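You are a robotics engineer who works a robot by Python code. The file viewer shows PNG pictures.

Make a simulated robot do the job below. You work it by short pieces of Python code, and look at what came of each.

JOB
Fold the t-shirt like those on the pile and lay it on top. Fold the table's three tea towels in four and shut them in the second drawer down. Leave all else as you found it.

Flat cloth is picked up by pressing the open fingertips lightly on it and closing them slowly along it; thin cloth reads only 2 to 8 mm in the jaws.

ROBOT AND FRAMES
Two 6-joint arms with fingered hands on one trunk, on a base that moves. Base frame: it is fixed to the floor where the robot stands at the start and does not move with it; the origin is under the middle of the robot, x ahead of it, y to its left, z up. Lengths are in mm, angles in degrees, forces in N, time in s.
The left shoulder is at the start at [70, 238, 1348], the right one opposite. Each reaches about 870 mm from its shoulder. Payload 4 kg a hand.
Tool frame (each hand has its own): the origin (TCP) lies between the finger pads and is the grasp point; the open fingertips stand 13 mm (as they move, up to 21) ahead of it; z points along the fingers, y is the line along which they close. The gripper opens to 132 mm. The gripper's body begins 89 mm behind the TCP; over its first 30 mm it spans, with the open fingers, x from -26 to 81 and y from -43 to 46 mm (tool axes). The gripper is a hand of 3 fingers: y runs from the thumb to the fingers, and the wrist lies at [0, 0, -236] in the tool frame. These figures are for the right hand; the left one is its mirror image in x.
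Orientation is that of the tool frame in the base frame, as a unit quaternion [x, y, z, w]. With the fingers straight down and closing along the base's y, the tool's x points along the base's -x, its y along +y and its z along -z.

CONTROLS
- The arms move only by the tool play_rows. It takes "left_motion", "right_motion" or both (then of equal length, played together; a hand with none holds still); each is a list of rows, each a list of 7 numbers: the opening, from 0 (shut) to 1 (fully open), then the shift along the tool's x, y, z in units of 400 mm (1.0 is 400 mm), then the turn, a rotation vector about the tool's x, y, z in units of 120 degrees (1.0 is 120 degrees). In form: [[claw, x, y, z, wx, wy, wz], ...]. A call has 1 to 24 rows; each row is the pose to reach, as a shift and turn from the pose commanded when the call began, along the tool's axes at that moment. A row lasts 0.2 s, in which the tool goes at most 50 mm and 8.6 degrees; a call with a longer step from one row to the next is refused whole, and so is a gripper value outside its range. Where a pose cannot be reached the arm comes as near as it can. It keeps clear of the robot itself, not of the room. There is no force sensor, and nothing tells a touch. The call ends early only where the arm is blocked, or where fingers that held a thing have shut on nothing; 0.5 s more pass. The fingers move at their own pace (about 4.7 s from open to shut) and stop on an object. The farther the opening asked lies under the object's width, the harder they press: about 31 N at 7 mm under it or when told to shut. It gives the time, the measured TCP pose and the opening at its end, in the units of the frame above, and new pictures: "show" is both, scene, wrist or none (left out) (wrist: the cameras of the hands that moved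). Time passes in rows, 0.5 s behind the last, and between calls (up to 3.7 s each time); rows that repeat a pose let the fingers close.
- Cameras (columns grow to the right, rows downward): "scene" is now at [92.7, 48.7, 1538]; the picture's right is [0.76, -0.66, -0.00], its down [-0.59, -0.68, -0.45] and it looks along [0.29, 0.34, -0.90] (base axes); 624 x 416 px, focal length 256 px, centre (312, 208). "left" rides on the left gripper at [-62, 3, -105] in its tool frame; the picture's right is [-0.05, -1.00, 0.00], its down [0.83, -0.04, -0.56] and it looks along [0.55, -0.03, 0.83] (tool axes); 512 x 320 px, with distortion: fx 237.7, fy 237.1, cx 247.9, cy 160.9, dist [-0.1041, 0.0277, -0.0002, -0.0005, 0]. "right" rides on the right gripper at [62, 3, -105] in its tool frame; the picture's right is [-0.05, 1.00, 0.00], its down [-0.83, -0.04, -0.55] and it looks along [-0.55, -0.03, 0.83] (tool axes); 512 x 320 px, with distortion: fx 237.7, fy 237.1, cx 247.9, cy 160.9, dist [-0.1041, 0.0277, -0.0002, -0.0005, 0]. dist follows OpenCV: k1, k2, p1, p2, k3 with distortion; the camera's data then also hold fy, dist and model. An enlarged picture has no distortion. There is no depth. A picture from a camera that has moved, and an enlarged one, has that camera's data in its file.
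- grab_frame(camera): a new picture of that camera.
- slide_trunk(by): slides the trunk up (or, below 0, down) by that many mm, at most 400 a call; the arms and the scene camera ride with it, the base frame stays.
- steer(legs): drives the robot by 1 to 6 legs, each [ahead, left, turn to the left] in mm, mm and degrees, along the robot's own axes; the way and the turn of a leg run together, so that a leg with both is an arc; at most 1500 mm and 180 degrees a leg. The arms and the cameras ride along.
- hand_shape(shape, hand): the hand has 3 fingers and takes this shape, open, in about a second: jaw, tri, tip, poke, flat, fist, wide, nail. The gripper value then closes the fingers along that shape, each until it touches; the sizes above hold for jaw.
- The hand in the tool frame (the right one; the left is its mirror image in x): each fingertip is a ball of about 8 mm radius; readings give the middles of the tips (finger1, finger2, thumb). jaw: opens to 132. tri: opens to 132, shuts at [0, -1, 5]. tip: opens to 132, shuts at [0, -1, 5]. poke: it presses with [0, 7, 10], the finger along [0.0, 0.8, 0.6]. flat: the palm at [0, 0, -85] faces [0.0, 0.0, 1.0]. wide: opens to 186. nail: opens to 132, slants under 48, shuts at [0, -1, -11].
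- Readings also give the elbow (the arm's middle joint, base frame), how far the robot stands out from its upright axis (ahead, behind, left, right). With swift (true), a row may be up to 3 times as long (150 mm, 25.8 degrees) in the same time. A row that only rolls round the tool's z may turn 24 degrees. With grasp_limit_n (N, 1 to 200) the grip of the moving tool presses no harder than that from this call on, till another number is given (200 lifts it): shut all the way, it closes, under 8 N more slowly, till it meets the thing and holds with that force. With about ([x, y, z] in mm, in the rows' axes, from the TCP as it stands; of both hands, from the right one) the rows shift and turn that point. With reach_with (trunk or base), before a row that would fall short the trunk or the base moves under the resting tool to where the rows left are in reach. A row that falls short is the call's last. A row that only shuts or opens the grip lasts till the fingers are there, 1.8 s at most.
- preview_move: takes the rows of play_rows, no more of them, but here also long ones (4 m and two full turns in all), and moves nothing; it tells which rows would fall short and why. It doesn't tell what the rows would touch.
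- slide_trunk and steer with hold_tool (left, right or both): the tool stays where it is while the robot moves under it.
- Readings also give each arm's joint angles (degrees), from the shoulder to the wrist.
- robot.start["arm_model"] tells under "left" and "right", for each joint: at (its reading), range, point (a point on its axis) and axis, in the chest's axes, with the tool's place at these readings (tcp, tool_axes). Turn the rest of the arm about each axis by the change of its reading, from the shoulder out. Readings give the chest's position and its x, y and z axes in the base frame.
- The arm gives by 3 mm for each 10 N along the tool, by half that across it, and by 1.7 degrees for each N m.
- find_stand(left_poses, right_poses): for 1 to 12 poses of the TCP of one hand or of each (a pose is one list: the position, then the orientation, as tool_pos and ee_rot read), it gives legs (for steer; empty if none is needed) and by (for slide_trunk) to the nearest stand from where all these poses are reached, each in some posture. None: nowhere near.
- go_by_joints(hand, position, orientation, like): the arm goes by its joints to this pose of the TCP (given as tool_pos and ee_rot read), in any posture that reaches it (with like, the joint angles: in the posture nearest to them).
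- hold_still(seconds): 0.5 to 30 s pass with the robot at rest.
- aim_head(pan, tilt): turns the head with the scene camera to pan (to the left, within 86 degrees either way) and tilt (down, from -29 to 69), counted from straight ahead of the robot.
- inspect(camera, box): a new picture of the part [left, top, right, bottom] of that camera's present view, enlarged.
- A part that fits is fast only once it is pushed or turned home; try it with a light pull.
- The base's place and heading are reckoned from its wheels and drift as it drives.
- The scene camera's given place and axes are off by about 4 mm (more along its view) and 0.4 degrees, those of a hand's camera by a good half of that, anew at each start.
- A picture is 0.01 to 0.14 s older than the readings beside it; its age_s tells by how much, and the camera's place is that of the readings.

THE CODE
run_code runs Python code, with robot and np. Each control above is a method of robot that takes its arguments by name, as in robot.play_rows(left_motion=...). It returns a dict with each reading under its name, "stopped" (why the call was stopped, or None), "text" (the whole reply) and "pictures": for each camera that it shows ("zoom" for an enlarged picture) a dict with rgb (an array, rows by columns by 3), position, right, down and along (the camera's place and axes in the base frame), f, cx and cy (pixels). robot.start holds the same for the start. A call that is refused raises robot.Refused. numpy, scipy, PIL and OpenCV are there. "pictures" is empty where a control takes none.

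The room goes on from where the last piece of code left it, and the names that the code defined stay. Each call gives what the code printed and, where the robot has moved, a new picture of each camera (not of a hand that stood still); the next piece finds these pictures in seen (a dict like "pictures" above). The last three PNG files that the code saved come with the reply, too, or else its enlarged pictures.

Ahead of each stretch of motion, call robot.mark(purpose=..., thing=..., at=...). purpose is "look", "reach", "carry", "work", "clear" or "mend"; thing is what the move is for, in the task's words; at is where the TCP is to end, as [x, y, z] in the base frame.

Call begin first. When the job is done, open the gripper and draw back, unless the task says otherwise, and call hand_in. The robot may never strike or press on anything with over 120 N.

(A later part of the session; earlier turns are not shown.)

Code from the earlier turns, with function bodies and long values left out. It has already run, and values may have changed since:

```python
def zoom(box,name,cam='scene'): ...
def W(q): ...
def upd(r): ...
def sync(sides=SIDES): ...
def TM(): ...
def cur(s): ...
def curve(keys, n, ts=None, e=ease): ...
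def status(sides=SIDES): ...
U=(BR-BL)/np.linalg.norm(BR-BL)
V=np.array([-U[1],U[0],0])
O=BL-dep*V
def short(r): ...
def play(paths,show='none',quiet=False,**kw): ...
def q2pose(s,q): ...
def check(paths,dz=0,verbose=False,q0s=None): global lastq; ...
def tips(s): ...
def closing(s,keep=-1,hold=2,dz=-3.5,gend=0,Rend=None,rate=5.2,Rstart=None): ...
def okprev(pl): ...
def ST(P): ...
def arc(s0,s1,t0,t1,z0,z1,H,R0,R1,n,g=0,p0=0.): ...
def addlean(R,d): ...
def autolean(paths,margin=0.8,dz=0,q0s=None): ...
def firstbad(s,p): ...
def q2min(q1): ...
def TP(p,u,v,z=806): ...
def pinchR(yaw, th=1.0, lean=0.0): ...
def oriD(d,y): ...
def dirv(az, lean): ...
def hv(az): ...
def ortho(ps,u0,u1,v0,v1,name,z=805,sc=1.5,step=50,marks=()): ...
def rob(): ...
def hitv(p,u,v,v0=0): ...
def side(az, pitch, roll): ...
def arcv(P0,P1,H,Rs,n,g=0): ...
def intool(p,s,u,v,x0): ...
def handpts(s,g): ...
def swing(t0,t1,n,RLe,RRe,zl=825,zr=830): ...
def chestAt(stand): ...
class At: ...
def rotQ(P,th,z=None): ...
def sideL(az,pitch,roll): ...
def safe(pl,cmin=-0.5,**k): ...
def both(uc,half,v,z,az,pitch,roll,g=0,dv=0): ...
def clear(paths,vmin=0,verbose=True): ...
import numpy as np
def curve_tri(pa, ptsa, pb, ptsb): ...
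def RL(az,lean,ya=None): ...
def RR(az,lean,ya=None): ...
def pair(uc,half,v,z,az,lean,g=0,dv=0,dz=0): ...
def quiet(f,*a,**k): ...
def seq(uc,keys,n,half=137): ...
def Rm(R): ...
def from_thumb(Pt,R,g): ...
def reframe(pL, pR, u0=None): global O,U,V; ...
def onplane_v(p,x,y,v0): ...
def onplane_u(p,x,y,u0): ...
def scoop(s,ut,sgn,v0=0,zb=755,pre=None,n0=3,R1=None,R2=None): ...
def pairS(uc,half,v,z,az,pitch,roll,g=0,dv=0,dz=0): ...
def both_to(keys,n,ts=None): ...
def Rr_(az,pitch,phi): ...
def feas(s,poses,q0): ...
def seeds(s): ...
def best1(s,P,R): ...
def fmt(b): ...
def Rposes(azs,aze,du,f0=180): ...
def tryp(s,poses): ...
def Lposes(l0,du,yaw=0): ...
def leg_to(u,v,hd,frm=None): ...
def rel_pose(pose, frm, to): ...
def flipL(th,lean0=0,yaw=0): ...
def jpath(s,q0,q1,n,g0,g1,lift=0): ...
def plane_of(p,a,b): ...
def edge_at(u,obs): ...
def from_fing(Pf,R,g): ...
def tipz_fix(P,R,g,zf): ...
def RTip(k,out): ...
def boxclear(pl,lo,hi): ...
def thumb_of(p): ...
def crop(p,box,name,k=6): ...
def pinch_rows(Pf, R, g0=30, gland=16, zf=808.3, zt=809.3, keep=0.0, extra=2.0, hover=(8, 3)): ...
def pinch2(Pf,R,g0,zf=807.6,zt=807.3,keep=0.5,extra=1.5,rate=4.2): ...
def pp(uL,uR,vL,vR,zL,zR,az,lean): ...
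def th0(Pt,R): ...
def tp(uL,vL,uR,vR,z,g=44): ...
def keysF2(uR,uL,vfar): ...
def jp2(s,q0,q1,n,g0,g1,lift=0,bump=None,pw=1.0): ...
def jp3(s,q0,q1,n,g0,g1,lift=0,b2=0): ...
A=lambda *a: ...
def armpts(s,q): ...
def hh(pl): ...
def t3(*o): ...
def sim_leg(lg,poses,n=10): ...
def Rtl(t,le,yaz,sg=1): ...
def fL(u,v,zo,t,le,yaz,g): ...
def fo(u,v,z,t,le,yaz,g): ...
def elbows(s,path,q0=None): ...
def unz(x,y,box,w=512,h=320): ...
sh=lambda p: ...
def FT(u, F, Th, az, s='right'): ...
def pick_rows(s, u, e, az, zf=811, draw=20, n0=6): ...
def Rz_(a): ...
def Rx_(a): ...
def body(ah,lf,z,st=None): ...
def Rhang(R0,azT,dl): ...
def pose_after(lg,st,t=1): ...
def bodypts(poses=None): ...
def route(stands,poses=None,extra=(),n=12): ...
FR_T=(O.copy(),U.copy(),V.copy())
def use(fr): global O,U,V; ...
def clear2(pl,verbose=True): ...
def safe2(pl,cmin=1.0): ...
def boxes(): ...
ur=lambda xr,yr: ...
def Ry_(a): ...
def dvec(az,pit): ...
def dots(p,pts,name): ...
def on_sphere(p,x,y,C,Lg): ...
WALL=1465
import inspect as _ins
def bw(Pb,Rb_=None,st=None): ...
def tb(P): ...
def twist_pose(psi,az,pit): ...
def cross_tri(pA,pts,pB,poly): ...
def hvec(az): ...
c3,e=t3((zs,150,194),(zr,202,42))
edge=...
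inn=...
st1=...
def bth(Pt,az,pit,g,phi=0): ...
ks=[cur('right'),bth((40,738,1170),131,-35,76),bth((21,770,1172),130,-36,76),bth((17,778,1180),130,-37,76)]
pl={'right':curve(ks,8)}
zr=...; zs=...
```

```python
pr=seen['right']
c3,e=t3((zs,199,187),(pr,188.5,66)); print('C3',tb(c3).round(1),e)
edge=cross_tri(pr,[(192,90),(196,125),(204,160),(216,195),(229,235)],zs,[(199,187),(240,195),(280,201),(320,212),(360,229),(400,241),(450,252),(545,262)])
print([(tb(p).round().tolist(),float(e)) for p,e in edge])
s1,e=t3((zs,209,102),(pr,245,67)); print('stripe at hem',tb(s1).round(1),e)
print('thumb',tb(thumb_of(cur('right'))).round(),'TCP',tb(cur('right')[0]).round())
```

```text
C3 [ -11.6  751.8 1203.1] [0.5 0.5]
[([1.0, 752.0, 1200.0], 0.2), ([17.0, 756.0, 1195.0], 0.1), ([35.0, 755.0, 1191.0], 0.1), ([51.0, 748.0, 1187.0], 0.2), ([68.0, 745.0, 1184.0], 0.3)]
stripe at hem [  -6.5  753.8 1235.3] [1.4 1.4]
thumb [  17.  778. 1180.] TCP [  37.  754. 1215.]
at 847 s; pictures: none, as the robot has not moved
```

```python
ks=[(17,778,1189,68),(16,778,1198,60),(15,777,1206,51),(14,775,1212,42),(14,773,1216,33),(13,771,1219,24),(13,769,1221,16),(13,768,1222,9),(13,767,1222,0),(13,767,1222,0),(13,767,1222,0)]
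pl={'right':[bth(k[:3],130,-37,k[3]) for k in ks]}
if check(pl) and okprev(pl):
    r=play(pl,show='none',grasp_limit_n=16)
    zs=zoom([285,60,365,125],'a.png')
    zr=zoom([150,70,350,210],'b.png','right')
```

```text
right n 11 err 0.0@4 body 5.2@7 step 7 0.0 min [  39.  -10.   53.  132.  -46. -128.] max [  41.   -9.   56.  133.  -44. -126.]
right at [  39.6 -547.7 1226.6] off [-0.2  0.2 -0.2] ang 0.2 gap 0.0 tips [[12.3, 5.9, 6.9], [-12.8, 4.6, 6.1], [0.0, -7.1, 5.2]] q [40.4, -10.4, 0.0, 53.7, 132.8, -45.2, -127.9]
t 852.9 chest z 1311.9
at 854 s; pictures: scene, right, a.png, b.png
```

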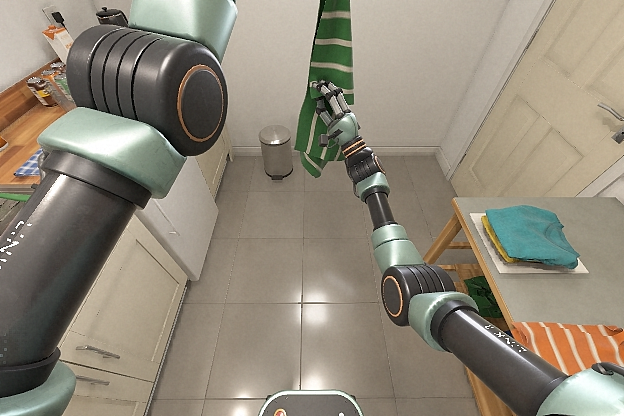

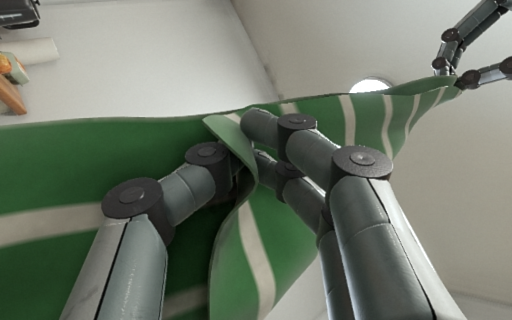

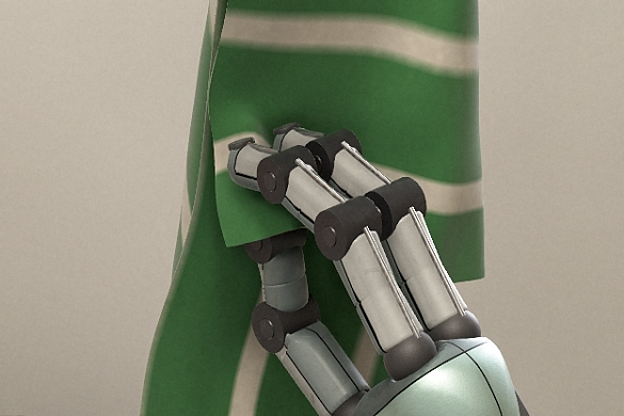

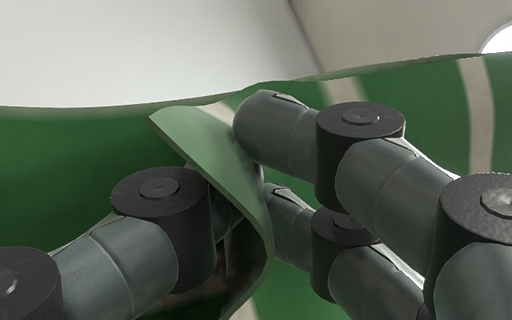

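```python
def azpp(R):
    z=R[:,2]; az=np.degrees(np.arctan2(z[1],z[0])); p=np.degrees(np.arcsin(-z[2])); R0=Rr_(az,p,0)
    return round(az,1),round(p,1),round(np.degrees(np.arctan2(np.cross(R0[:,1],R[:,1])@z,R0[:,1]@R[:,1])),1)
st=tuple(rob()); Mb=Rz_(st[2])
print(azpp(Mb.T@cur('left')[1]),azpp(Mb.T@cur('right')[1]),'RL',azpp(RL(62,48)),azpp(RL(64,57)),'RR',azpp(RR(62,48)),azpp(RR(64,57)))
def bp(Pb,a,g=0): 
    P,R=bw(Pb,Rr_(*a)); return (P,R,g)
aL=azpp(Mb.T@cur('left')[1])
keys=[(bp((-60,730,1400),(52,24,-65)),bp((100,720,1150),(133,-12,14))),
      (bp((-135,620,1200),(44,29,-55)),bp((150,620,1080),(133,14,30))),
      (bp((-160,470,1010),(38,34,-45)),bp((160,470,1010),(132,34,42)))]
pl=both_to(keys,22)
print([int(np.linalg.norm(a[0]-b[0])) for a,b in zip(pl['left'],pl['right'])],hh(pl))
print(safe(pl))
```

```text
(np.float64(63.0), np.float64(22.0), np.float64(-71.2)) (np.float64(130.0), np.float64(-37.0), np.float64(0.0)) RL (np.float64(62.0), np.float64(42.0), np.float64(-28.0)) (np.float64(64.0), np.float64(33.0), np.float64(-31.1)) RR (np.float64(118.0), np.float64(42.0), np.float64(28.0)) (np.float64(116.0), np.float64(33.0), np.float64(31.1))
[306, 298, 291, 285, 281, 279, 279, 279, 282, 287, 293, 298, 303, 305, 308, 311, 313, 316, 318, 319, 319, 319] 240.4
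left n 22 err 0.0@6 body 5.0@0 step 38 2.7 min [ -8. -17.  47.  11. -94.  13.] max [ 97.  31. 128.  62. -66.  66.]
right n 22 err 0.0@18 body 5.8@0 step 23 5.1 min [ -12.  -10.   56.   49.  -65. -123.] max [ 39.  26. 133. 130. -39.  20.]
clear {'left': (728.7, 21, 1), 'right': (356.2, 11, 13)}
True
at 855 s; pictures: scene
```

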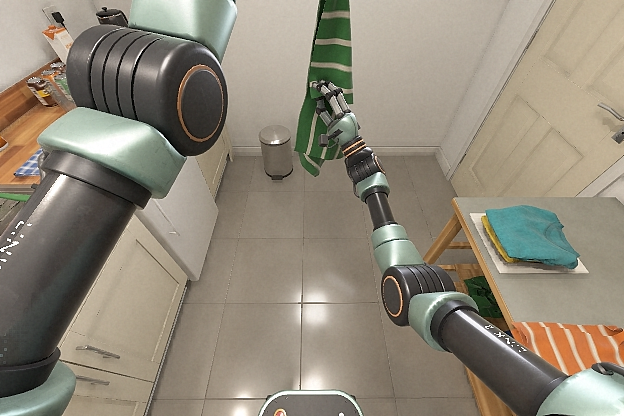

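```python
keys=[(bp((-65,730,1400),(52,24,-65)),bp((105,720,1150),(133,-12,14))),
      (bp((-138,600,1180),(44,29,-55)),bp((152,600,1060),(133,14,30))),
      (bp((-161,415,970),(40,35,-42)),bp((161,415,970),(130,35,40)))]
pl=both_to(keys,23)
print([int(np.linalg.norm(a[0]-b[0])) for a,b in zip(pl['left'],pl['right'])],hh(pl))
if safe(pl):
    robot.mark(purpose='mend',thing='green tea towel, spread by its hem',at=[float(x) for x in W(pl['right'][-1][0])])
    r=play(pl,show='both')
    zs=zoom([200,200,424,380],'a.png')
```

```text
[305, 297, 290, 285, 282, 282, 283, 285, 290, 296, 302, 308, 312, 313, 314, 315, 317, 318, 320, 320, 321, 321, 321] 244.6
left n 23 err 0.0@0 body 5.1@0 step 41 2.7 min [-23. -17.  47.  11. -94.  10.] max [ 97.  34. 133.  59. -55.  66.]
right n 23 err 0.0@13 body 5.9@0 step 30 5.3 min [ -27.   -9.   56.   45.  -55. -123.] max [ 39.  27. 137. 130. -39.  16.]
clear {'left': (716.3, 22, 1), 'right': (338.4, 16, 13)}
left at [ 393.1 -713.9  970.5] off [ 1.1 -0.2  0.5] ang 0.6 gap 0.0 tips [[-12.2, 1.4, 4.8], [11.7, 3.6, 6.4], [0.2, -4.0, 4.6]] q [-23.0, 33.4, 0.0, 133.0, 58.7, -54.8, 9.4]
right at [ 381.4 -392.5  970.5] off [ 2.1 -0.6  0.5] ang 0.1 gap 0.0 tips [[12.3, 5.9, 6.9], [-12.1, 3.5, 5.6], [-0.3, -4.4, 3.8]] q [-26.5, 26.9, 0.0, 137.3, 44.8, -54.8, 16.7]
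t 860.0 chest z 1312.0
at 861 s; pictures: scene, right, left, a.png
```

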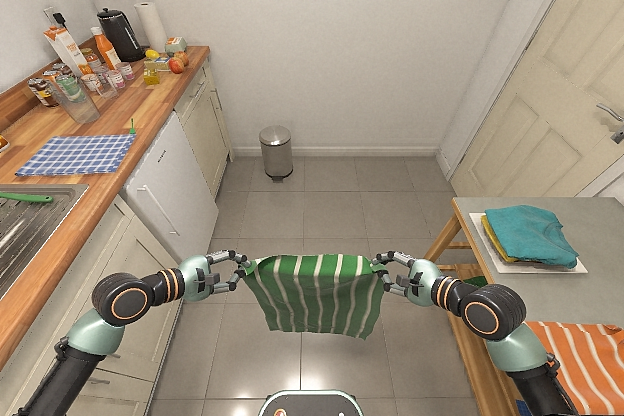

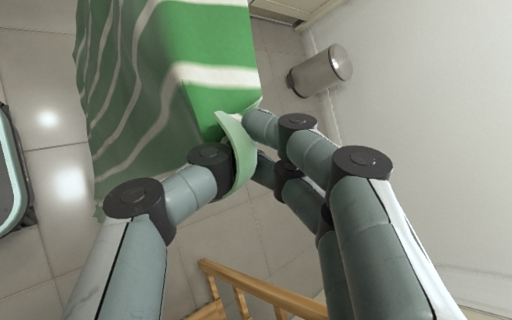

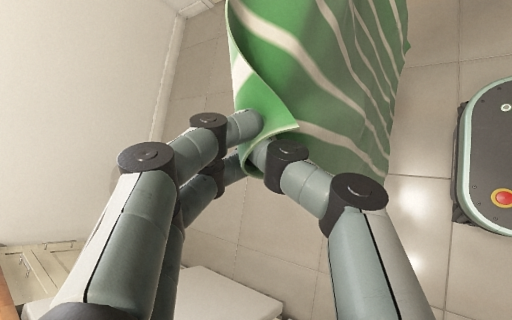

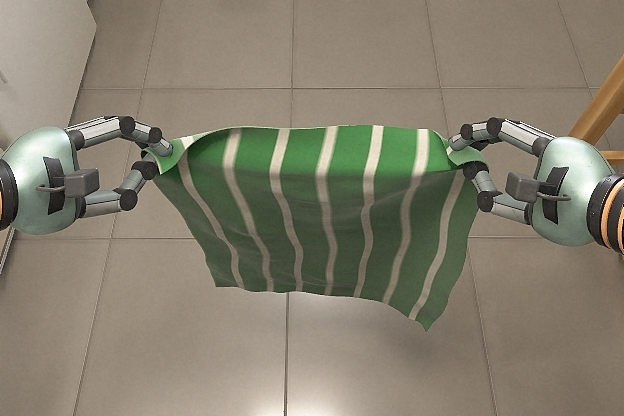

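```python
legs=route([(800,-485,-2),(1075,-485,-2)])
legs[1]=[float(x) for x in leg_to(1075,-485,0,frm=(800,-485,0))]
print(legs)
robot.mark(purpose='mend',thing='green tea towel, back to the table',at=[float(x) for x in W(A(1236,-70,970))])
r=upd(robot.steer(legs=legs)); sync(); print(r['stopped'],rob()); status()
```

```text
{'wall': -48, 'counter': 163, 'table': 122, 'shelf': 338}
[[41.05491703974798, -40.71291665296427, -94.25068255871815], [0.0, -275.0, 0.0]]
stopped in leg 2: the robot was blocked (the scanner: something stands in an arm's way); the commanded pose is now the measured one (np.float64(1045.7491117128413), np.float64(-492.88651470966533), np.float64(-1.5493174412818576))
left at [896.6 -73.9 969.7] off [0. 0. 0.] ang 0.0 gap 0.0 tips [[-12.7, 1.4, 4.1], [11.7, 3.6, 6.4], [0.1, -3.7, 4.3]] q [-22.8, 33.0, 0.0, 133.1, 58.2, -55.5, 9.5]
right at [1217.6  -82.6  970.2] off [0. 0. 0.] ang 0.0 gap 0.0 tips [[12.3, 5.9, 6.9], [-11.5, 2.9, 5.2], [-0.3, -4.4, 3.8]] q [-26.4, 27.0, 0.0, 137.2, 44.9, -54.9, 16.7]
t 872.1 chest z 1311.9
at 872 s; pictures: scene, right, left
```

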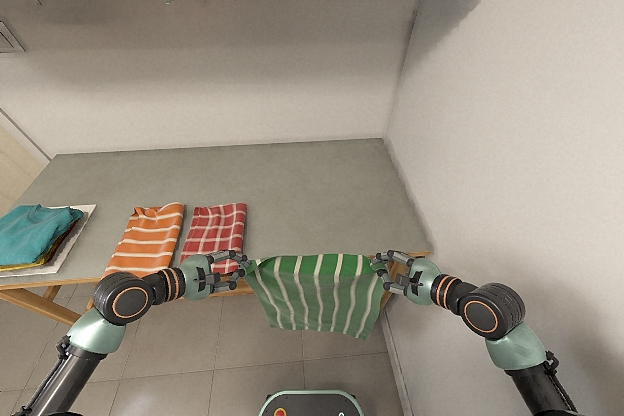

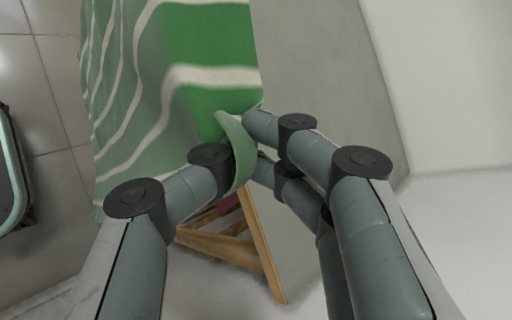

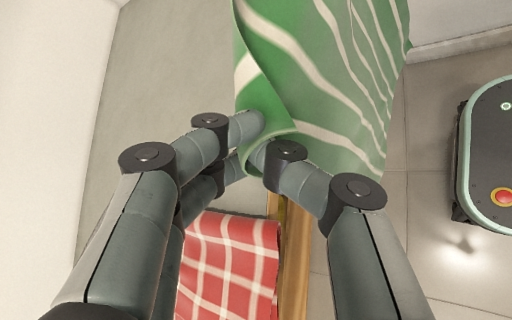

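```python
ps=seen['scene']
za=zoom([0,255,100,305],'a.png'); zb=zoom([380,225,450,275],'b.png'); zc=zoom([170,190,270,300],'c.png')
print(elbows('right',[cur('right')]).round())
```

```text
[[[1284. -428. 1312.]
  [1424. -532. 1041.]
  [1338. -234. 1106.]]]
at 872 s; pictures: a.png, b.png, c.png
```

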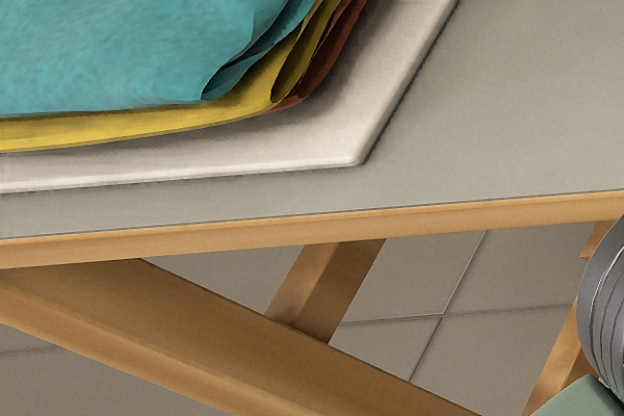

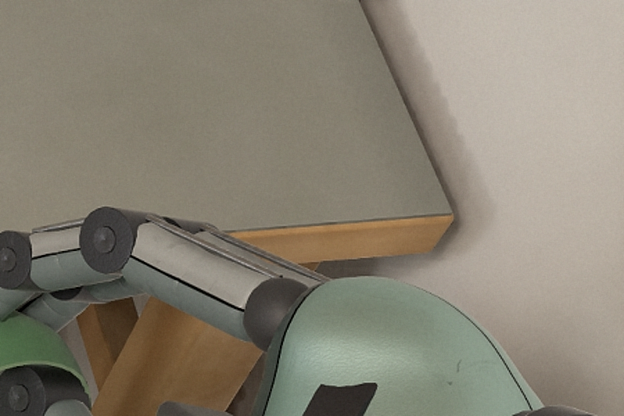

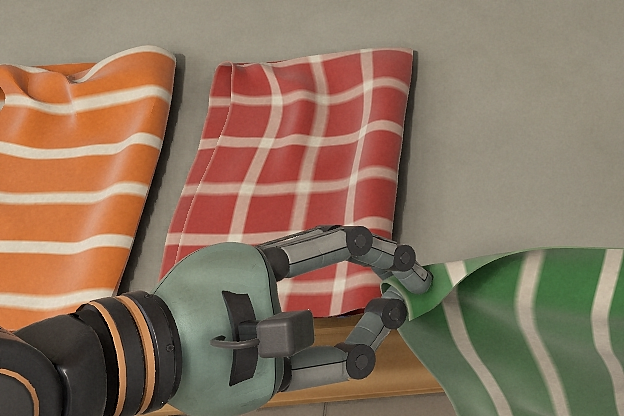

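```python
pa=TP(za,5,238,802); pb=TP(za,620,190,802); pc=TP(zb,453,213,802); pd=TP(ps,383,138,802); pe=TP(ps,54,154,802)
print(pa,pb,pc,'back',pe,pd)
print('red crease',TP(zc,413,50,815),TP(zc,393,230,815))
print(FR_T, O,U,V)
```

```text
[147.2 -27.6 802. ] [423.  -11.4 802. ] [1444.4   50.6  802. ] back [-73.2 585.5 802. ] [1413.7  664.6  802. ]
red crease [826.6 258.5 815. ] [837.   59.2 815. ]
(array([ -770.1, -1007.9,     0. ]), array([-0.1,  1. ,  0. ]), array([-1. , -0.1,  0. ])) [ -770.1 -1007.9     0. ] [-0.1  1.   0. ] [-1.  -0.1  0. ]
at 872 s; pictures: none, as the robot has not moved
```

```python
Aw,Bw=W([pa[0],pa[1],0]),W([pc[0],pc[1],0]); Un=(Bw-Aw)/np.linalg.norm(Bw-Aw); Vn=np.array([-Un[1],Un[0],0.])
FR_T=(Bw-1460*Un-6*Vn,Un,Vn); use(FR_T); sync()
print(rob()); status()
print(TP(za,5,238,802),TP(zb,453,213,802),TP(ps,383,138,802),TP(ps,54,154,802),'red',TP(zc,413,50,815),TP(zc,393,230,815))
print(elbows('right',[cur('right')]).round(), WALL)
```

```text
(np.float64(1029.343860539838), np.float64(-512.5296855224127), np.float64(-5.002032905538414))
left at [905.7 -85.3 969.7] off [0. 0. 0.] ang 0.0 gap 0.0 tips [[-12.7, 1.4, 4.1], [11.7, 3.6, 6.4], [0.1, -3.7, 4.3]] q [-22.8, 33.0, 0.0, 133.1, 58.2, -55.5, 9.5]
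right at [1225.6 -113.3  970.2] off [0. 0. 0.] ang 0.0 gap 0.0 tips [[12.3, 5.9, 6.9], [-11.5, 2.9, 5.2], [-0.3, -4.4, 3.8]] q [-26.4, 27.0, 0.0, 137.2, 44.9, -54.9, 16.7]
t 872.1 chest z 1311.9
[160.5   6.  802. ] [1460.    6.  802.] [1466.3  620.7  802. ] [-22.7 631.3 802. ] red [855.8 250.7 815. ] [854.2  51.1 815. ]
[[[1271. -462. 1312.]
  [1404. -574. 1041.]
  [1337. -271. 1106.]]] 1465
at 872 s; pictures: none, as the robot has not moved
```

```python
def lr(uL,uR,v,z,aL,aR,dv=0,dz=0): return ((A(uL,v-dv,z-dz),Rr_(*aL),0),(A(uR,v+dv,z+dz),Rr_(*aR),0))
def wallm(s,path,q0=None):
    e=elbows(s,path,q0); m=min(WALL-e[:,1,0].max()-62,WALL-e[:,2,0].max()-62)
    for p in path:
        hp=handpts(s,p[2]); m=min(m,(WALL-(p[0]+hp[:,:3]@p[1].T)[:,0]-hp[:,3]).min())
    return round(float(m))
k0=(bp((-167,470,965),(45,28,-50)),bp((169,470,965),(122,28,48)))
pl=both_to([k0],5); print(safe(pl),wallm('right',pl['right']),[round(x) for x in elbows('right',pl['right'])[:,1,0]])
S1=(1070,-255,0)
legs=route([S1],pl); print(legs)
q0s=dict(lastq)
with At((*S1,1312)):
    a0=lr(903,1239,215,965,(45,28,-50),(122,28,48))
    ks=[lr(899,1236,438,945,(48,30,-50),(124,30,48)),lr(899,1236,371,1005,(42,26,-50),(128,26,48)),lr(899,1236,260,1037,(35,24,-42),(130,24,42)),lr(899,1236,147,973,(30,27,-30),(128,27,30)),lr(899,1236,48,881,(30,32,-22),(124,32,24)),lr(899,1236,12,847,(30,34,-18),(122,34,20)),lr(899,1236,-14,823,(30,35,-15),(120,35,18))]
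    p2={'left':curve([a0[0]]+[k[0] for k in ks],40),'right':curve([a0[1]]+[k[1] for k in ks],40)}
    print(check(p2,q0s=q0s)); clear(p2); e=elbows('right',p2['right'],q0s['right']); print(e[::4,1,0].round(),e[-1].round(),e[::4,2,0].round()); print(boxclear({'left':p2['left']},(660,-28,795),(862,260,835)))
```

```text
left n 5 err 0.0@2 body 35.6@4 step 14 3.3 min [-22.  26. 124.  59. -55.   9.] max [-17.  32. 131.  61. -51.  11.]
right n 5 err 0.0@2 body 26.5@4 step 14 3.9 min [-26.  17. 129.  41. -54.  17.] max [-22.  25. 136.  44. -48.  21.]
clear {'left': (150.3, 4, 0), 'right': (60.1, 0, 'shelf/wall', 13)}
True 5 [1398, 1388, 1376, 1366, 1359]
{'wall': 1, 'counter': 393, 'table': 115, 'shelf': 165}
[[259.14077841899586, -29.38889298382853, 5.002032905538414]]
left n 40 err 0.0@35 body 20.3@9 step 31 2.8 min [-51.  10.  76.  54. -65. -72.] max [ 24.  46. 126.  88. -39.   9.]
right n 40 err 0.0@12 body 15.5@11 step 31 2.2 min [-61.   6.  82.  41. -60. -59.] max [ 21.  31. 137.  68. -23.  19.]
True
clear {'left': (12.5, 39, 2), 'right': (12.4, 39, 2)}
[1389. 1359. 1346. 1342. 1376. 1432. 1473. 1458. 1412. 1374.] [[1309. -186. 1312.]
 [1354. -448. 1130.]
 [1333. -182.  959.]] [1349. 1349. 1349. 1350. 1367. 1374. 1369. 1361. 1350. 1340.]
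{'left': -5.5}
at 872 s; pictures: scene
```

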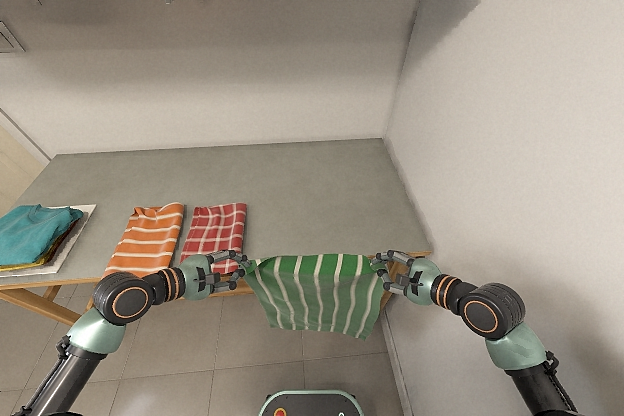

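```python
k0=(bp((-182,470,965),(42,28,-50)),bp((154,470,965),(121,28,48)))
pl=both_to([k0],5); print(safe(pl),wallm('right',pl['right']),[round(x) for x in elbows('right',pl['right'])[:,1,0]])
q0s=dict(lastq)
for uS in (1090,1105):
  S1=(uS,-255,0)
  legs=route([S1],pl); print(legs)
  with At((*S1,1312)):
    a0=lr(uS-182,uS+154,215,965,(42,28,-50),(121,28,48))
    ks=[lr(906,1243,438,945,(48,30,-50),(124,30,48)),lr(906,1243,371,1005,(42,26,-50),(124,26,48)),lr(906,1243,260,1037,(35,24,-42),(121,24,42)),lr(906,1243,147,973,(30,27,-30),(120,27,30)),lr(906,1243,48,881,(30,32,-22),(120,32,24)),lr(906,1243,12,847,(30,34,-18),(120,34,20)),lr(906,1243,-14,823,(30,36,-15),(120,35,18))]
    p2={'left':curve([a0[0]]+[k[0] for k in ks],40),'right':curve([a0[1]]+[k[1] for k in ks],40)}
    print(check(p2,q0s=q0s)); clear(p2); e=elbows('right',p2['right'],q0s['right']); print(e[::4,1,0].round(),e[-1].round(),e[::4,2,0].round()); print(boxclear({'left':p2['left']},(660,-28,795),(862,260,835)))
```

```text
left n 5 err 0.0@2 body 41.8@4 step 15 2.8 min [-22.  33. 121.  60. -54.   7.] max [-16.  33. 131.  69. -49.   9.]
right n 5 err 0.0@4 body 19.3@4 step 14 4.1 min [-25.  10. 130.  37. -55.  16.] max [-22.  24. 136.  44. -51.  18.]
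clear {'left': (150.1, 4, 0), 'right': (62.8, 0, 'shelf/wall', 13)}
True 12 [1391, 1371, 1350, 1332, 1320]
{'wall': 20, 'counter': 393, 'table': 115, 'shelf': 165}
[[260.0137978539433, -49.37618865438257, 5.002032905538414]]
left n 40 err 0.0@36 body 22.0@12 step 31 2.8 min [-51.  11.  75.  56. -64. -72.] max [ 24.  51. 125.  94. -35.   5.]
right n 40 err 0.0@12 body 12.8@39 step 31 2.2 min [-60.   4.  82.  36. -61. -61.] max [ 20.  12. 139.  66. -25.  19.]
True
clear {'left': (12.6, 39, 2), 'right': (12.4, 39, 2)}
[1375. 1359. 1353. 1352. 1369. 1386. 1397. 1386. 1368. 1355.] [[1329. -186. 1312.]
 [1350. -449. 1128.]
 [1340. -182.  959.]] [1352. 1353. 1355. 1357. 1362. 1355. 1351. 1347. 1344. 1341.]
{'left': -5.5}
{'wall': 5, 'counter': 393, 'table': 115, 'shelf': 165}
[[260.6685624301539, -64.3666604072981, 5.002032905538414]]
left n 40 err 0.0@36 body 24.0@12 step 31 2.8 min [-52.  13.  74.  59. -64. -75.] max [ 25.  57. 124. 103. -31.   5.]
right n 40 err 0.0@12 body 7.8@39 step 31 2.2 min [-60.  -1.  82.  33. -63. -63.] max [ 20.   8. 139.  64. -27.  17.]
True
clear {'left': (12.6, 39, 2), 'right': (12.4, 39, 2)}
[1388. 1366. 1356. 1355. 1366. 1369. 1366. 1355. 1345. 1338.] [[1344. -186. 1312.]
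 [1337. -450. 1128.]
 [1340. -182.  959.]] [1365. 1361. 1358. 1357. 1362. 1355. 1351. 1347. 1344. 1341.]
{'left': -5.5}
at 872 s; pictures: scene
```

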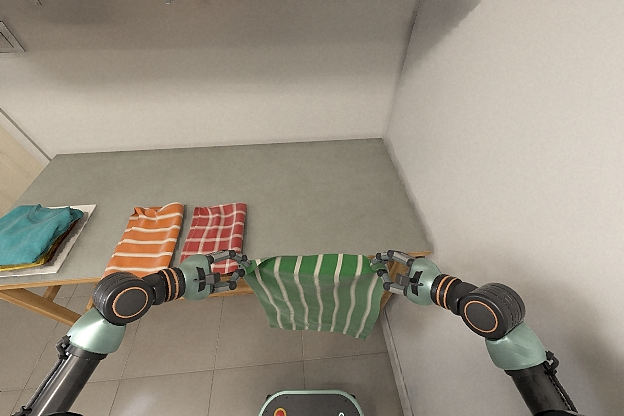

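```python
k0=(bp((-186,470,960),(42,28,-50)),bp((150,470,960),(118,28,48)))
pl=both_to([k0],5)
legs=route([(1092,-255,0)],pl)
ok=safe(pl) and wallm('right',pl['right'])>=5
print(ok,legs)
if ok:
    robot.mark(purpose='work',thing='green tea towel, lay it flat on the table',at=[float(x) for x in W(A(1243,438,945))])
    r=play(pl,quiet=True)
    if not r['bad']:
        r=upd(robot.steer(legs=legs)); sync(); print(r['stopped'],rob()); status()
        zs=zoom([200,190,424,350],'a.png')
```

```text
{'wall': 49, 'counter': 393, 'table': 110, 'shelf': 165}
left n 5 err 0.0@2 body 42.3@4 step 15 2.8 min [-22.  33. 120.  60. -54.   6.] max [-17.  34. 131.  71. -48.   9.]
right n 5 err 0.0@2 body 13.8@4 step 14 4.7 min [-26.   5. 130.  33. -55.  16.] max [-23.  23. 136.  43. -51.  17.]
clear {'left': (145.1, 4, 0), 'right': (64.7, 0, 'shelf/wall', 13)}
True [[260.10109979743805, -51.37491822143797, 5.002032905538414]]
None (np.float64(1089.6528588802857), np.float64(-250.03245750053074), np.float64(0.0979670944616089))
left at [906.7 214.8 961.5] off [0. 0. 0.] ang 0.0 gap 0.0 tips [[-12.7, 1.4, 4.1], [11.5, 2.4, 5.1], [-0.9, -5.5, 5.5]] q [-17.0, 32.8, 0.0, 120.8, 70.2, -48.0, 5.9]
right at [1239.2  215.   961.9] off [0. 0. 0.] ang 0.0 gap 0.0 tips [[12.3, 5.9, 6.9], [-13.1, 2.7, 5.6], [-0.1, -4.9, 2.9]] q [-22.8, 4.5, 0.0, 130.3, 33.0, -51.4, 17.0]
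t 875.9 chest z 1312.0
at 877 s; pictures: scene, right, left, a.png
```

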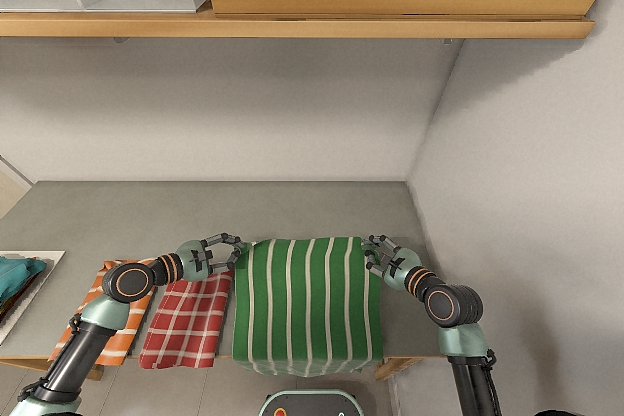

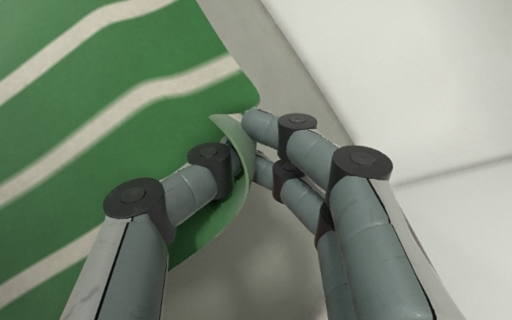

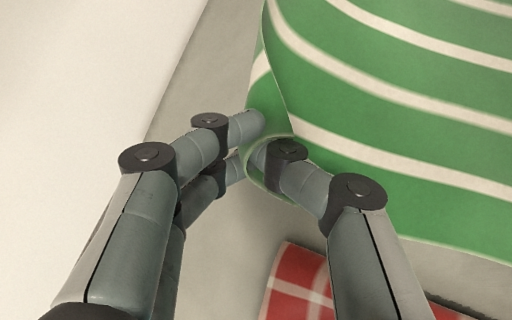

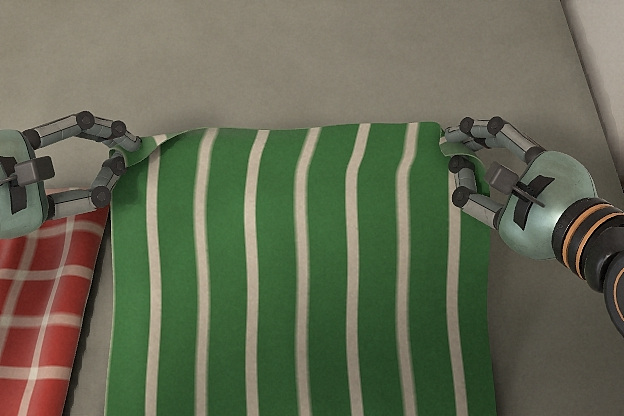

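```python
k1=lr(908,1240,405,945,(46,30,-50),(122,30,48))
pl=both_to([k1],8)
if safe(pl) and wallm('right',pl['right'])>10:
    r=play(pl,show='wrist')
    za=zoom((220,335,290,385),'a.png'); zb=zoom((335,335,405,385),'b.png'); zs=zoom((215,150,415,385),'c.png')
```

```text
left n 8 err 0.0@6 body 22.3@7 step 29 0.7 min [-13.  13.  83.  58. -61.  -3.] max [ 18.  30. 118.  69. -51.   5.]
right n 8 err 0.0@4 body 12.9@7 step 29 0.7 min [-19.   4.  92.  33. -56.   9.] max [ 13.   4. 128.  38. -53.  17.]
clear {'left': (128.3, 7, 2), 'right': (48.7, 7, 'shelf/wall', 13)}
left at [910.1 408.  943. ] off [ 2.1  3.  -2. ] ang 0.6 gap 0.0 tips [[-12.7, 1.4, 4.1], [11.5, 2.4, 5.1], [-0.9, -5.5, 5.5]] q [18.2, 13.0, 0.0, 83.9, 58.0, -61.1, -3.2]
right at [1238.9  408.7  943.3] off [-1.1  3.7 -1.7] ang 0.4 gap 0.0 tips [[12.3, 5.9, 6.9], [-13.1, 2.7, 5.6], [-0.1, -4.9, 2.9]] q [13.0, 3.5, 0.0, 92.5, 37.8, -54.7, 9.5]
t 880.7 chest z 1311.9
at 882 s; pictures: scene, right, left, a.png, b.png, c.png
```

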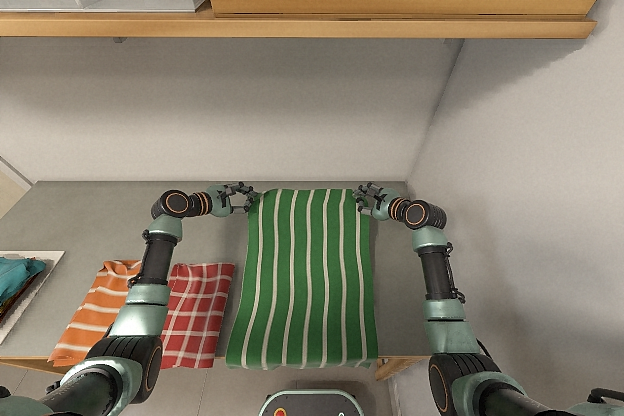

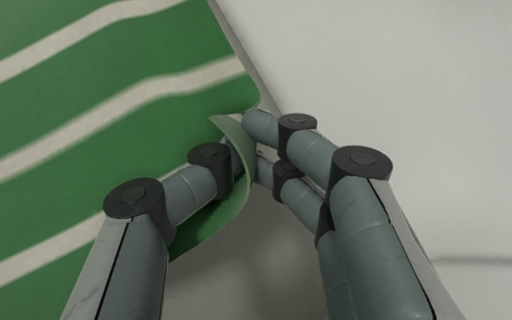

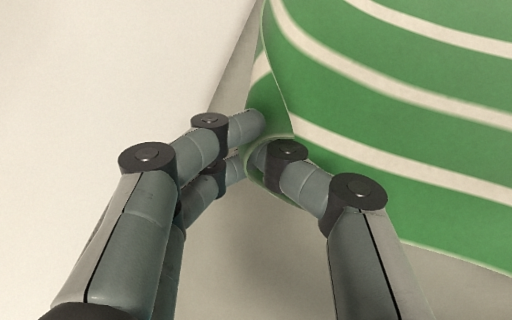

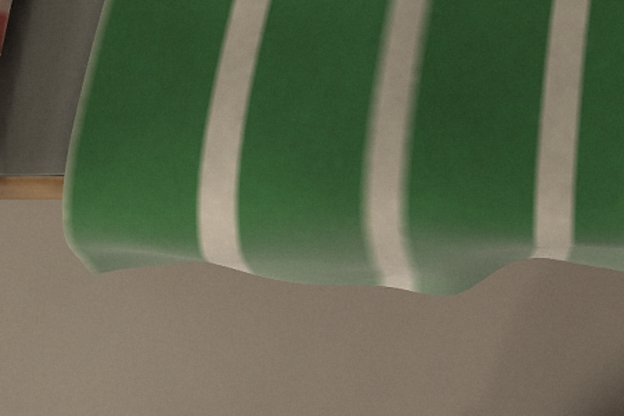

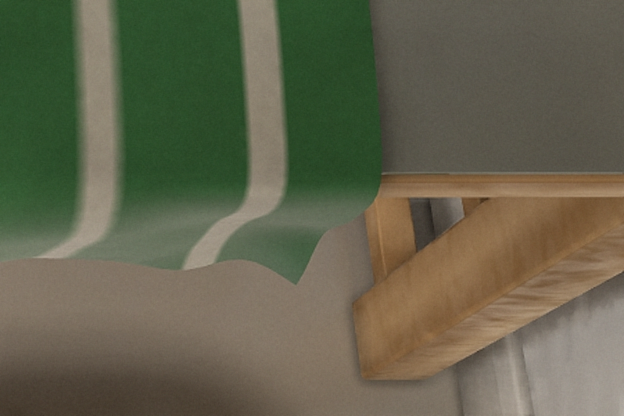

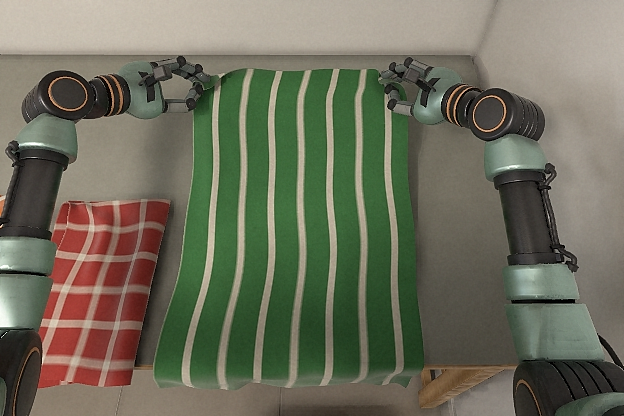

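```python
eL=TP(za,66,175,804); eR=TP(zb,381,173,804); print(eL,eR,'table edge',TP(za,20,175,802),TP(zb,500,173,802))
print('left corner',onplane_u(za,98,273,eL[0]),'stripe',onplane_u(za,228,268,TP(za,219,175,805)[0]),onplane_u(za,400,289,TP(za,385,175,805)[0]))
print('right corner',onplane_u(zb,297,285,eR[0]),'stripe',onplane_u(zb,198,267,TP(zb,268,173,805)[0]),onplane_u(zb,55,258,TP(zb,100,173,805)[0]))
pr=seen['right']; pl_=seen['left']
```

```text
[877.8   5.7 804. ] [1253.     5.6  804. ] table edge [863.6   6.1 802. ] [1288.7    5.9  802. ]
left corner [877.8 -11.7 751.4] stripe [923.1 -13.9 775.7] [972.  -16.5 755. ]
right corner [1253.    -1.8  650.6] stripe [1219.5    3.9  648.4] [1170.     7.4  643.7]
at 882 s; pictures: none, as the robot has not moved
```

```python
k1=lr(904,1236,438,943,(46,30,-50),(122,30,48),dv=3)
pl=both_to([k1],4)
if safe(pl) and wallm('right',pl['right'])>10:
    r=play(pl)
    za=zoom((220,335,290,385),'a.png'); zb=zoom((335,335,405,385),'b.png'); zs=zoom((215,150,415,385),'c.png')
```

```text
left n 4 err 0.0@2 body 22.4@1 step 9 0.0 min [ 19.  12.  76.  58. -61.  -6.] max [ 23.  13.  83.  58. -60.  -3.]
right n 4 err 0.0@2 body 11.8@3 step 11 0.0 min [ 14.   2.  84.  37. -55.   7.] max [ 19.   3.  92.  38. -53.   9.]
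clear {'left': (126.3, 3, 2), 'right': (49.5, 0, 'shelf/wall', 13)}
left at [906.1 438.1 941.2] off [ 2.1  3.1 -1.8] ang 0.5 gap 0.0 tips [[-12.7, 1.4, 4.1], [11.5, 2.4, 5.1], [-0.9, -5.5, 5.5]] q [24.0, 12.1, 0.0, 75.2, 58.7, -60.3, -6.8]
right at [1234.3  443.8  940.6] off [-1.7  2.8 -2.4] ang 0.3 gap 0.0 tips [[12.3, 5.9, 6.9], [-13.1, 2.7, 5.6], [-0.1, -4.9, 2.9]] q [19.3, 2.3, 0.0, 83.5, 38.0, -52.7, 7.1]
t 883.5 chest z 1311.9
at 885 s; pictures: scene, right, left, a.png, b.png, c.png
```

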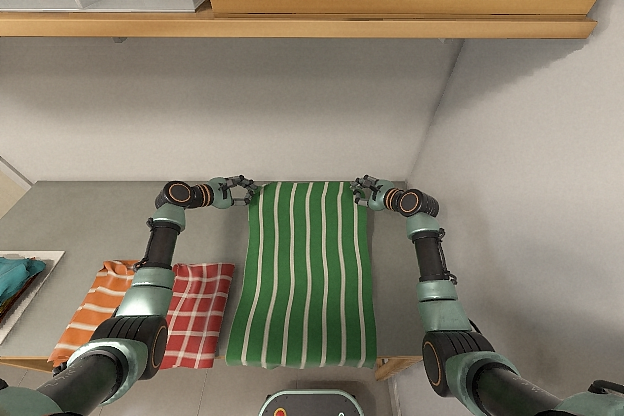

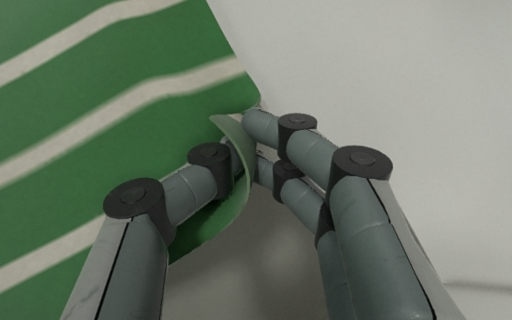

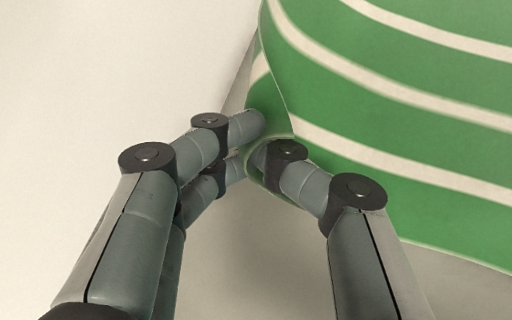

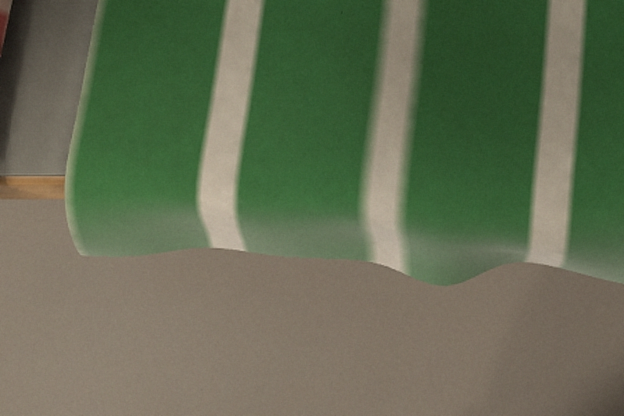

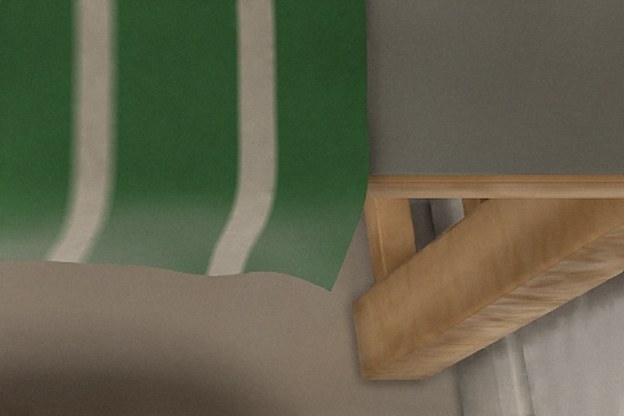

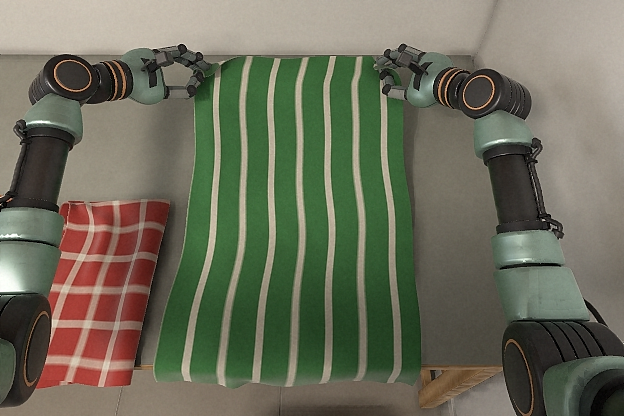

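```python
print('sides',TP(zs,156,362,804),TP(zs,178,262,806),TP(zs,419,362,804),TP(zs,415,262,806))
ks=[lr(903,1235,375,1005,(42,26,-50),(122,26,48),dv=0),lr(901,1233,264,1035,(36,24,-42),(121,24,42),dv=-5),lr(897,1229,152,972,(33,27,-30),(120,27,30),dv=-8),lr(893,1225,56,882,(36,32,-20),(120,32,22),dv=-9),lr(891,1223,24,850,(40,35,-15),(120,34,16),dv=-9)]
pl=both_to(ks,21)
fin=lr(888,1220,-4,823,(46,37,-14),(120,35,14),dv=-8)
print(boxclear({'left':pl['left']},(660,-28,795),(860,260,835)),boxclear({'left':[fin[0]]},(660,-28,795),(860,260,835)),wallm('right',pl['right']))
if safe(pl) and wallm('right',pl['right'])>5:
    robot.mark(purpose='work',thing='green tea towel, first fold',at=[float(x) for x in W(fin[1][0])])
    r=play(pl,show='wrist')
    zs=zoom((205,245,415,385),'a.png')
    ortho(zs,840,1290,-70,300,'o1.png',z=806,sc=2.2,step=20)
```

```text
sides [880.5   9.2 804. ] [886.4 148.6 806. ] [1246.4    8.7  804. ] [1262.   148.2  806. ]
{'left': -2.3} {'left': 2.8} 35
left n 21 err 0.0@12 body 23.4@0 step 32 3.3 min [-52.  13.  80.  59. -64. -57.] max [ 22.  54. 126.  94. -27.   1.]
right n 21 err 0.0@12 body 6.2@20 step 33 2.8 min [-59.  -3.  88.  34. -62. -57.] max [ 17.   7. 140.  57. -31.  17.]
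clear {'left': (31.0, 20, 2), 'right': (31.0, 20, 2)}
left at [892.8  34.4 849.9] off [ 1.8  1.4 -0.1] ang 0.4 gap 0.0 tips [[-12.7, 1.4, 4.1], [11.5, 2.4, 5.1], [-0.1, -4.0, 4.1]] q [-50.6, 38.6, 0.0, 123.1, 81.7, -28.4, -55.2]
right at [1221.    16.9  848.7] off [-2.   1.9 -1.3] ang 0.6 gap 0.0 tips [[12.7, 5.5, 6.0], [-12.1, 3.1, 5.9], [0.4, -3.8, 3.5]] q [-58.3, -3.1, 0.0, 128.0, 55.8, -31.4, -55.9]
t 890.2 chest z 1311.9
at 890 s; pictures: scene, right, left, a.png, o1.png
```

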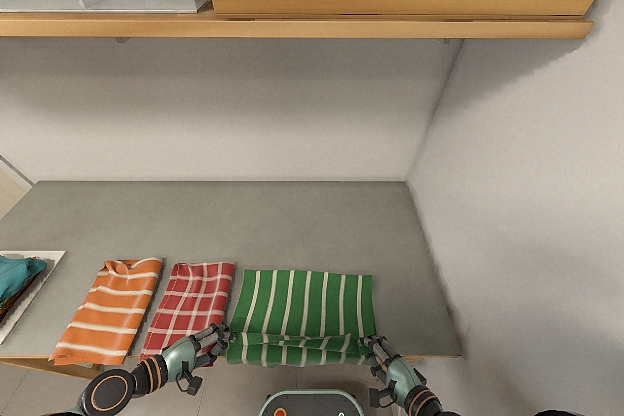

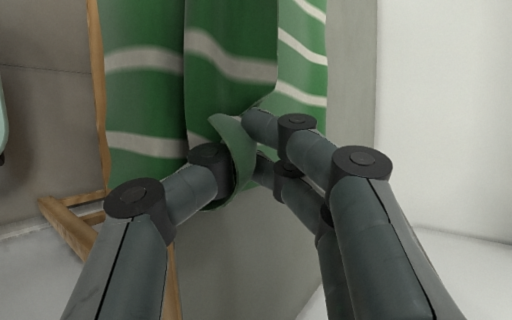

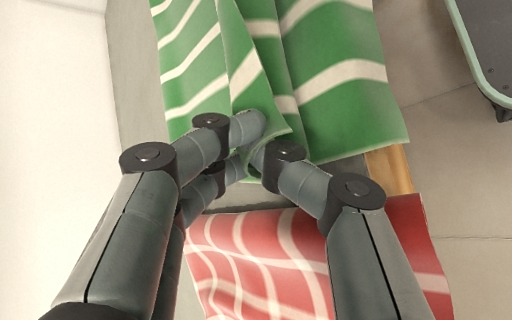

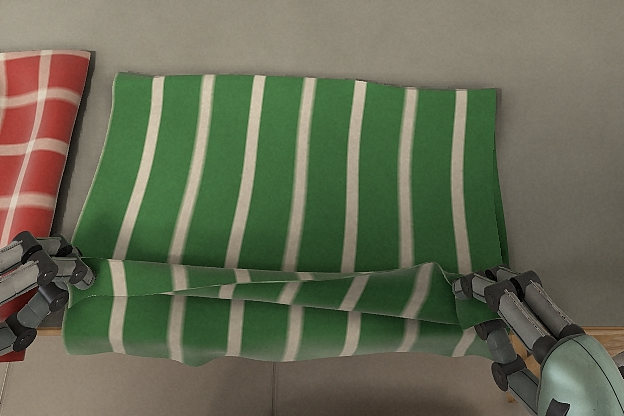

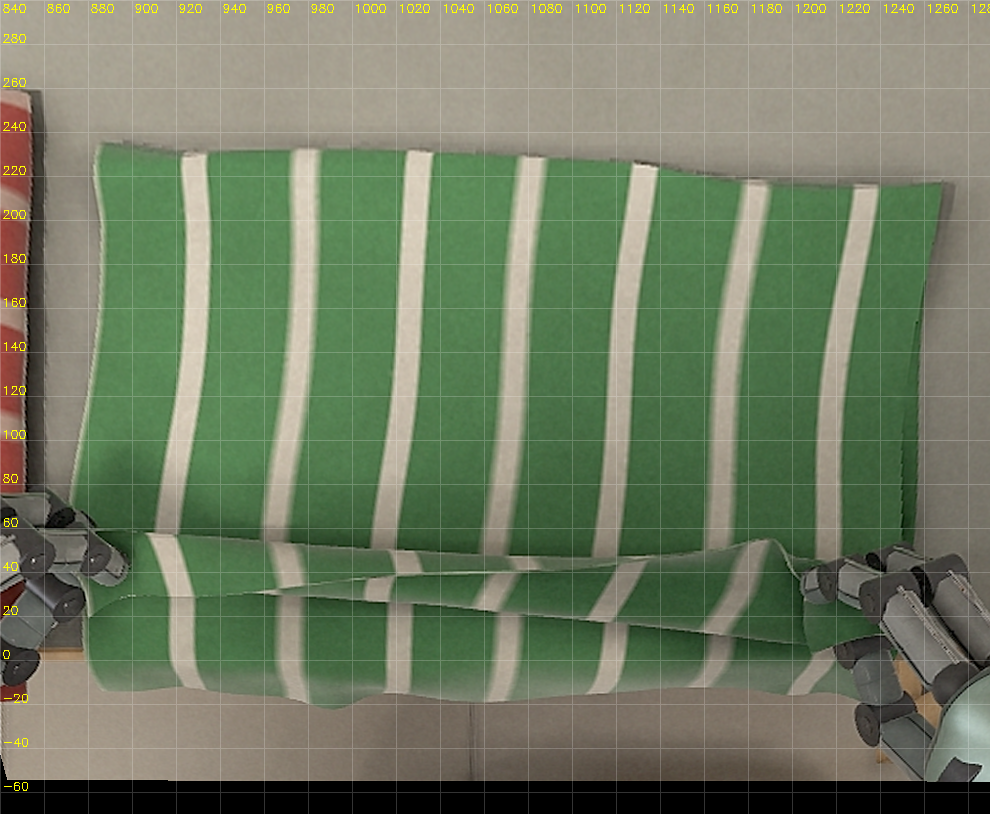

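```python
zl=zoom([280,60,460,220],'a.png','left'); zr=zoom([60,90,300,260],'b.png','right'); zs2=zoom((335,325,405,385),'c.png')
pl_=seen['left']; print(t3((pl_,408.5,140),(zs,66,351)), TP(pl_,366,152,802))
```

```text
(array([877.7, -10.7, 772.9]), array([4.4, 4.4])) [877.8  -1.9 802. ]
at 890 s; pictures: a.png, b.png, c.png
```

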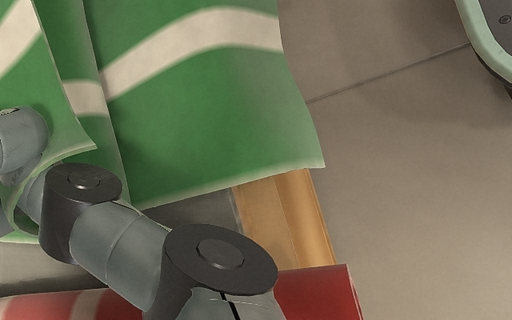

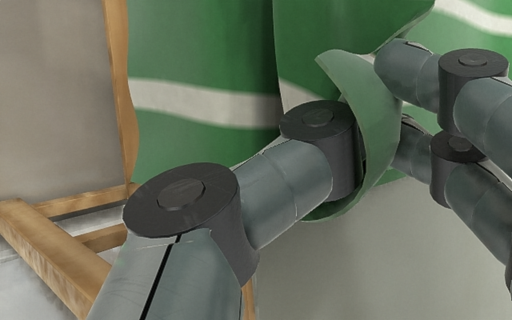

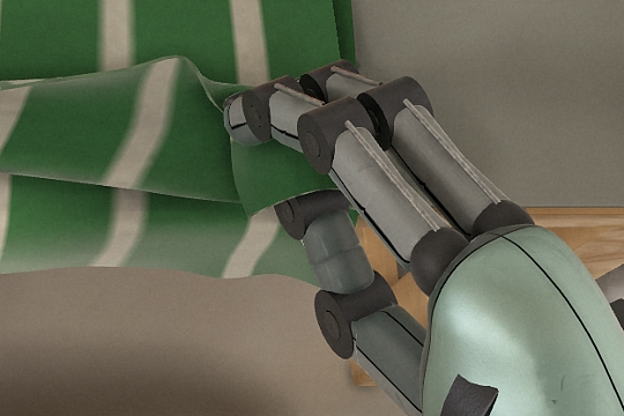

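```python
for azR,pR in ((135,28),(145,28),(150,32)):
    ks=[lr(889,1221,-8,842,(36,32,-5),((120+azR)/2+3,(34+pR)/2,2),dv=-6),lr(886,1219,-30,818,(33,28,8),(azR,pR,-12),dv=-4)]
    pl=both_to(ks,7)
    print(azR,check(pl),boxclear({'left':pl['left']},(660,-28,795),(860,260,835)),wallm('right',pl['right']),elbows('right',pl['right'])[-1].round()); clear(pl)
```

```text
left n 7 err 0.0@3 body 45.6@6 step 12 5.0 min [ -56.   37.  111.   88.  -36. -122.] max [-52.  41. 122. 117. -26. -64.]
right n 7 err 0.0@4 body 8.6@0 step 11 6.9 min [ -59.   -0.  117.   60.  -34. -118.] max [-58.  11. 128.  93. -31. -61.]
135 True {'left': -6.6} 15 [[1328. -183. 1312.]
 [1388. -434. 1120.]
 [1367. -182.  929.]]
clear {'left': (17.6, 6, 0), 'right': (22.8, 6, 1)}
left n 7 err 0.0@3 body 45.6@6 step 12 5.0 min [ -56.   37.  111.   88.  -36. -122.] max [-52.  41. 122. 117. -26. -64.]
right n 7 err 0.0@4 body 9.7@0 step 11 8.3 min [ -59.    1.  116.   60.  -41. -115.] max [-54.  17. 128.  91. -31. -61.]
145 True {'left': -6.6} -19 [[1328. -183. 1312.]
 [1422. -413. 1108.]
 [1390. -154.  929.]]
clear {'left': (17.6, 6, 0), 'right': (7.3, 6, 'shelf/wall', 13)}
left n 7 err 0.0@3 body 45.6@6 step 12 5.0 min [ -56.   37.  111.   88.  -36. -122.] max [-52.  41. 122. 117. -26. -64.]
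right n 7 err 0.0@4 body 10.1@0 step 11 9.1 min [ -59.    1.  118.   60.  -44. -106.] max [-52.  19. 128.  82. -32. -61.]
150 False {'left': -6.6} -30 [[1328. -183. 1312.]
 [1433. -404. 1104.]
 [1393. -134.  943.]]
clear {'left': (17.6, 6, 0), 'right': (4.7, 6, 'shelf/wall', 13)}
at 890 s; pictures: none, as the robot has not moved
```

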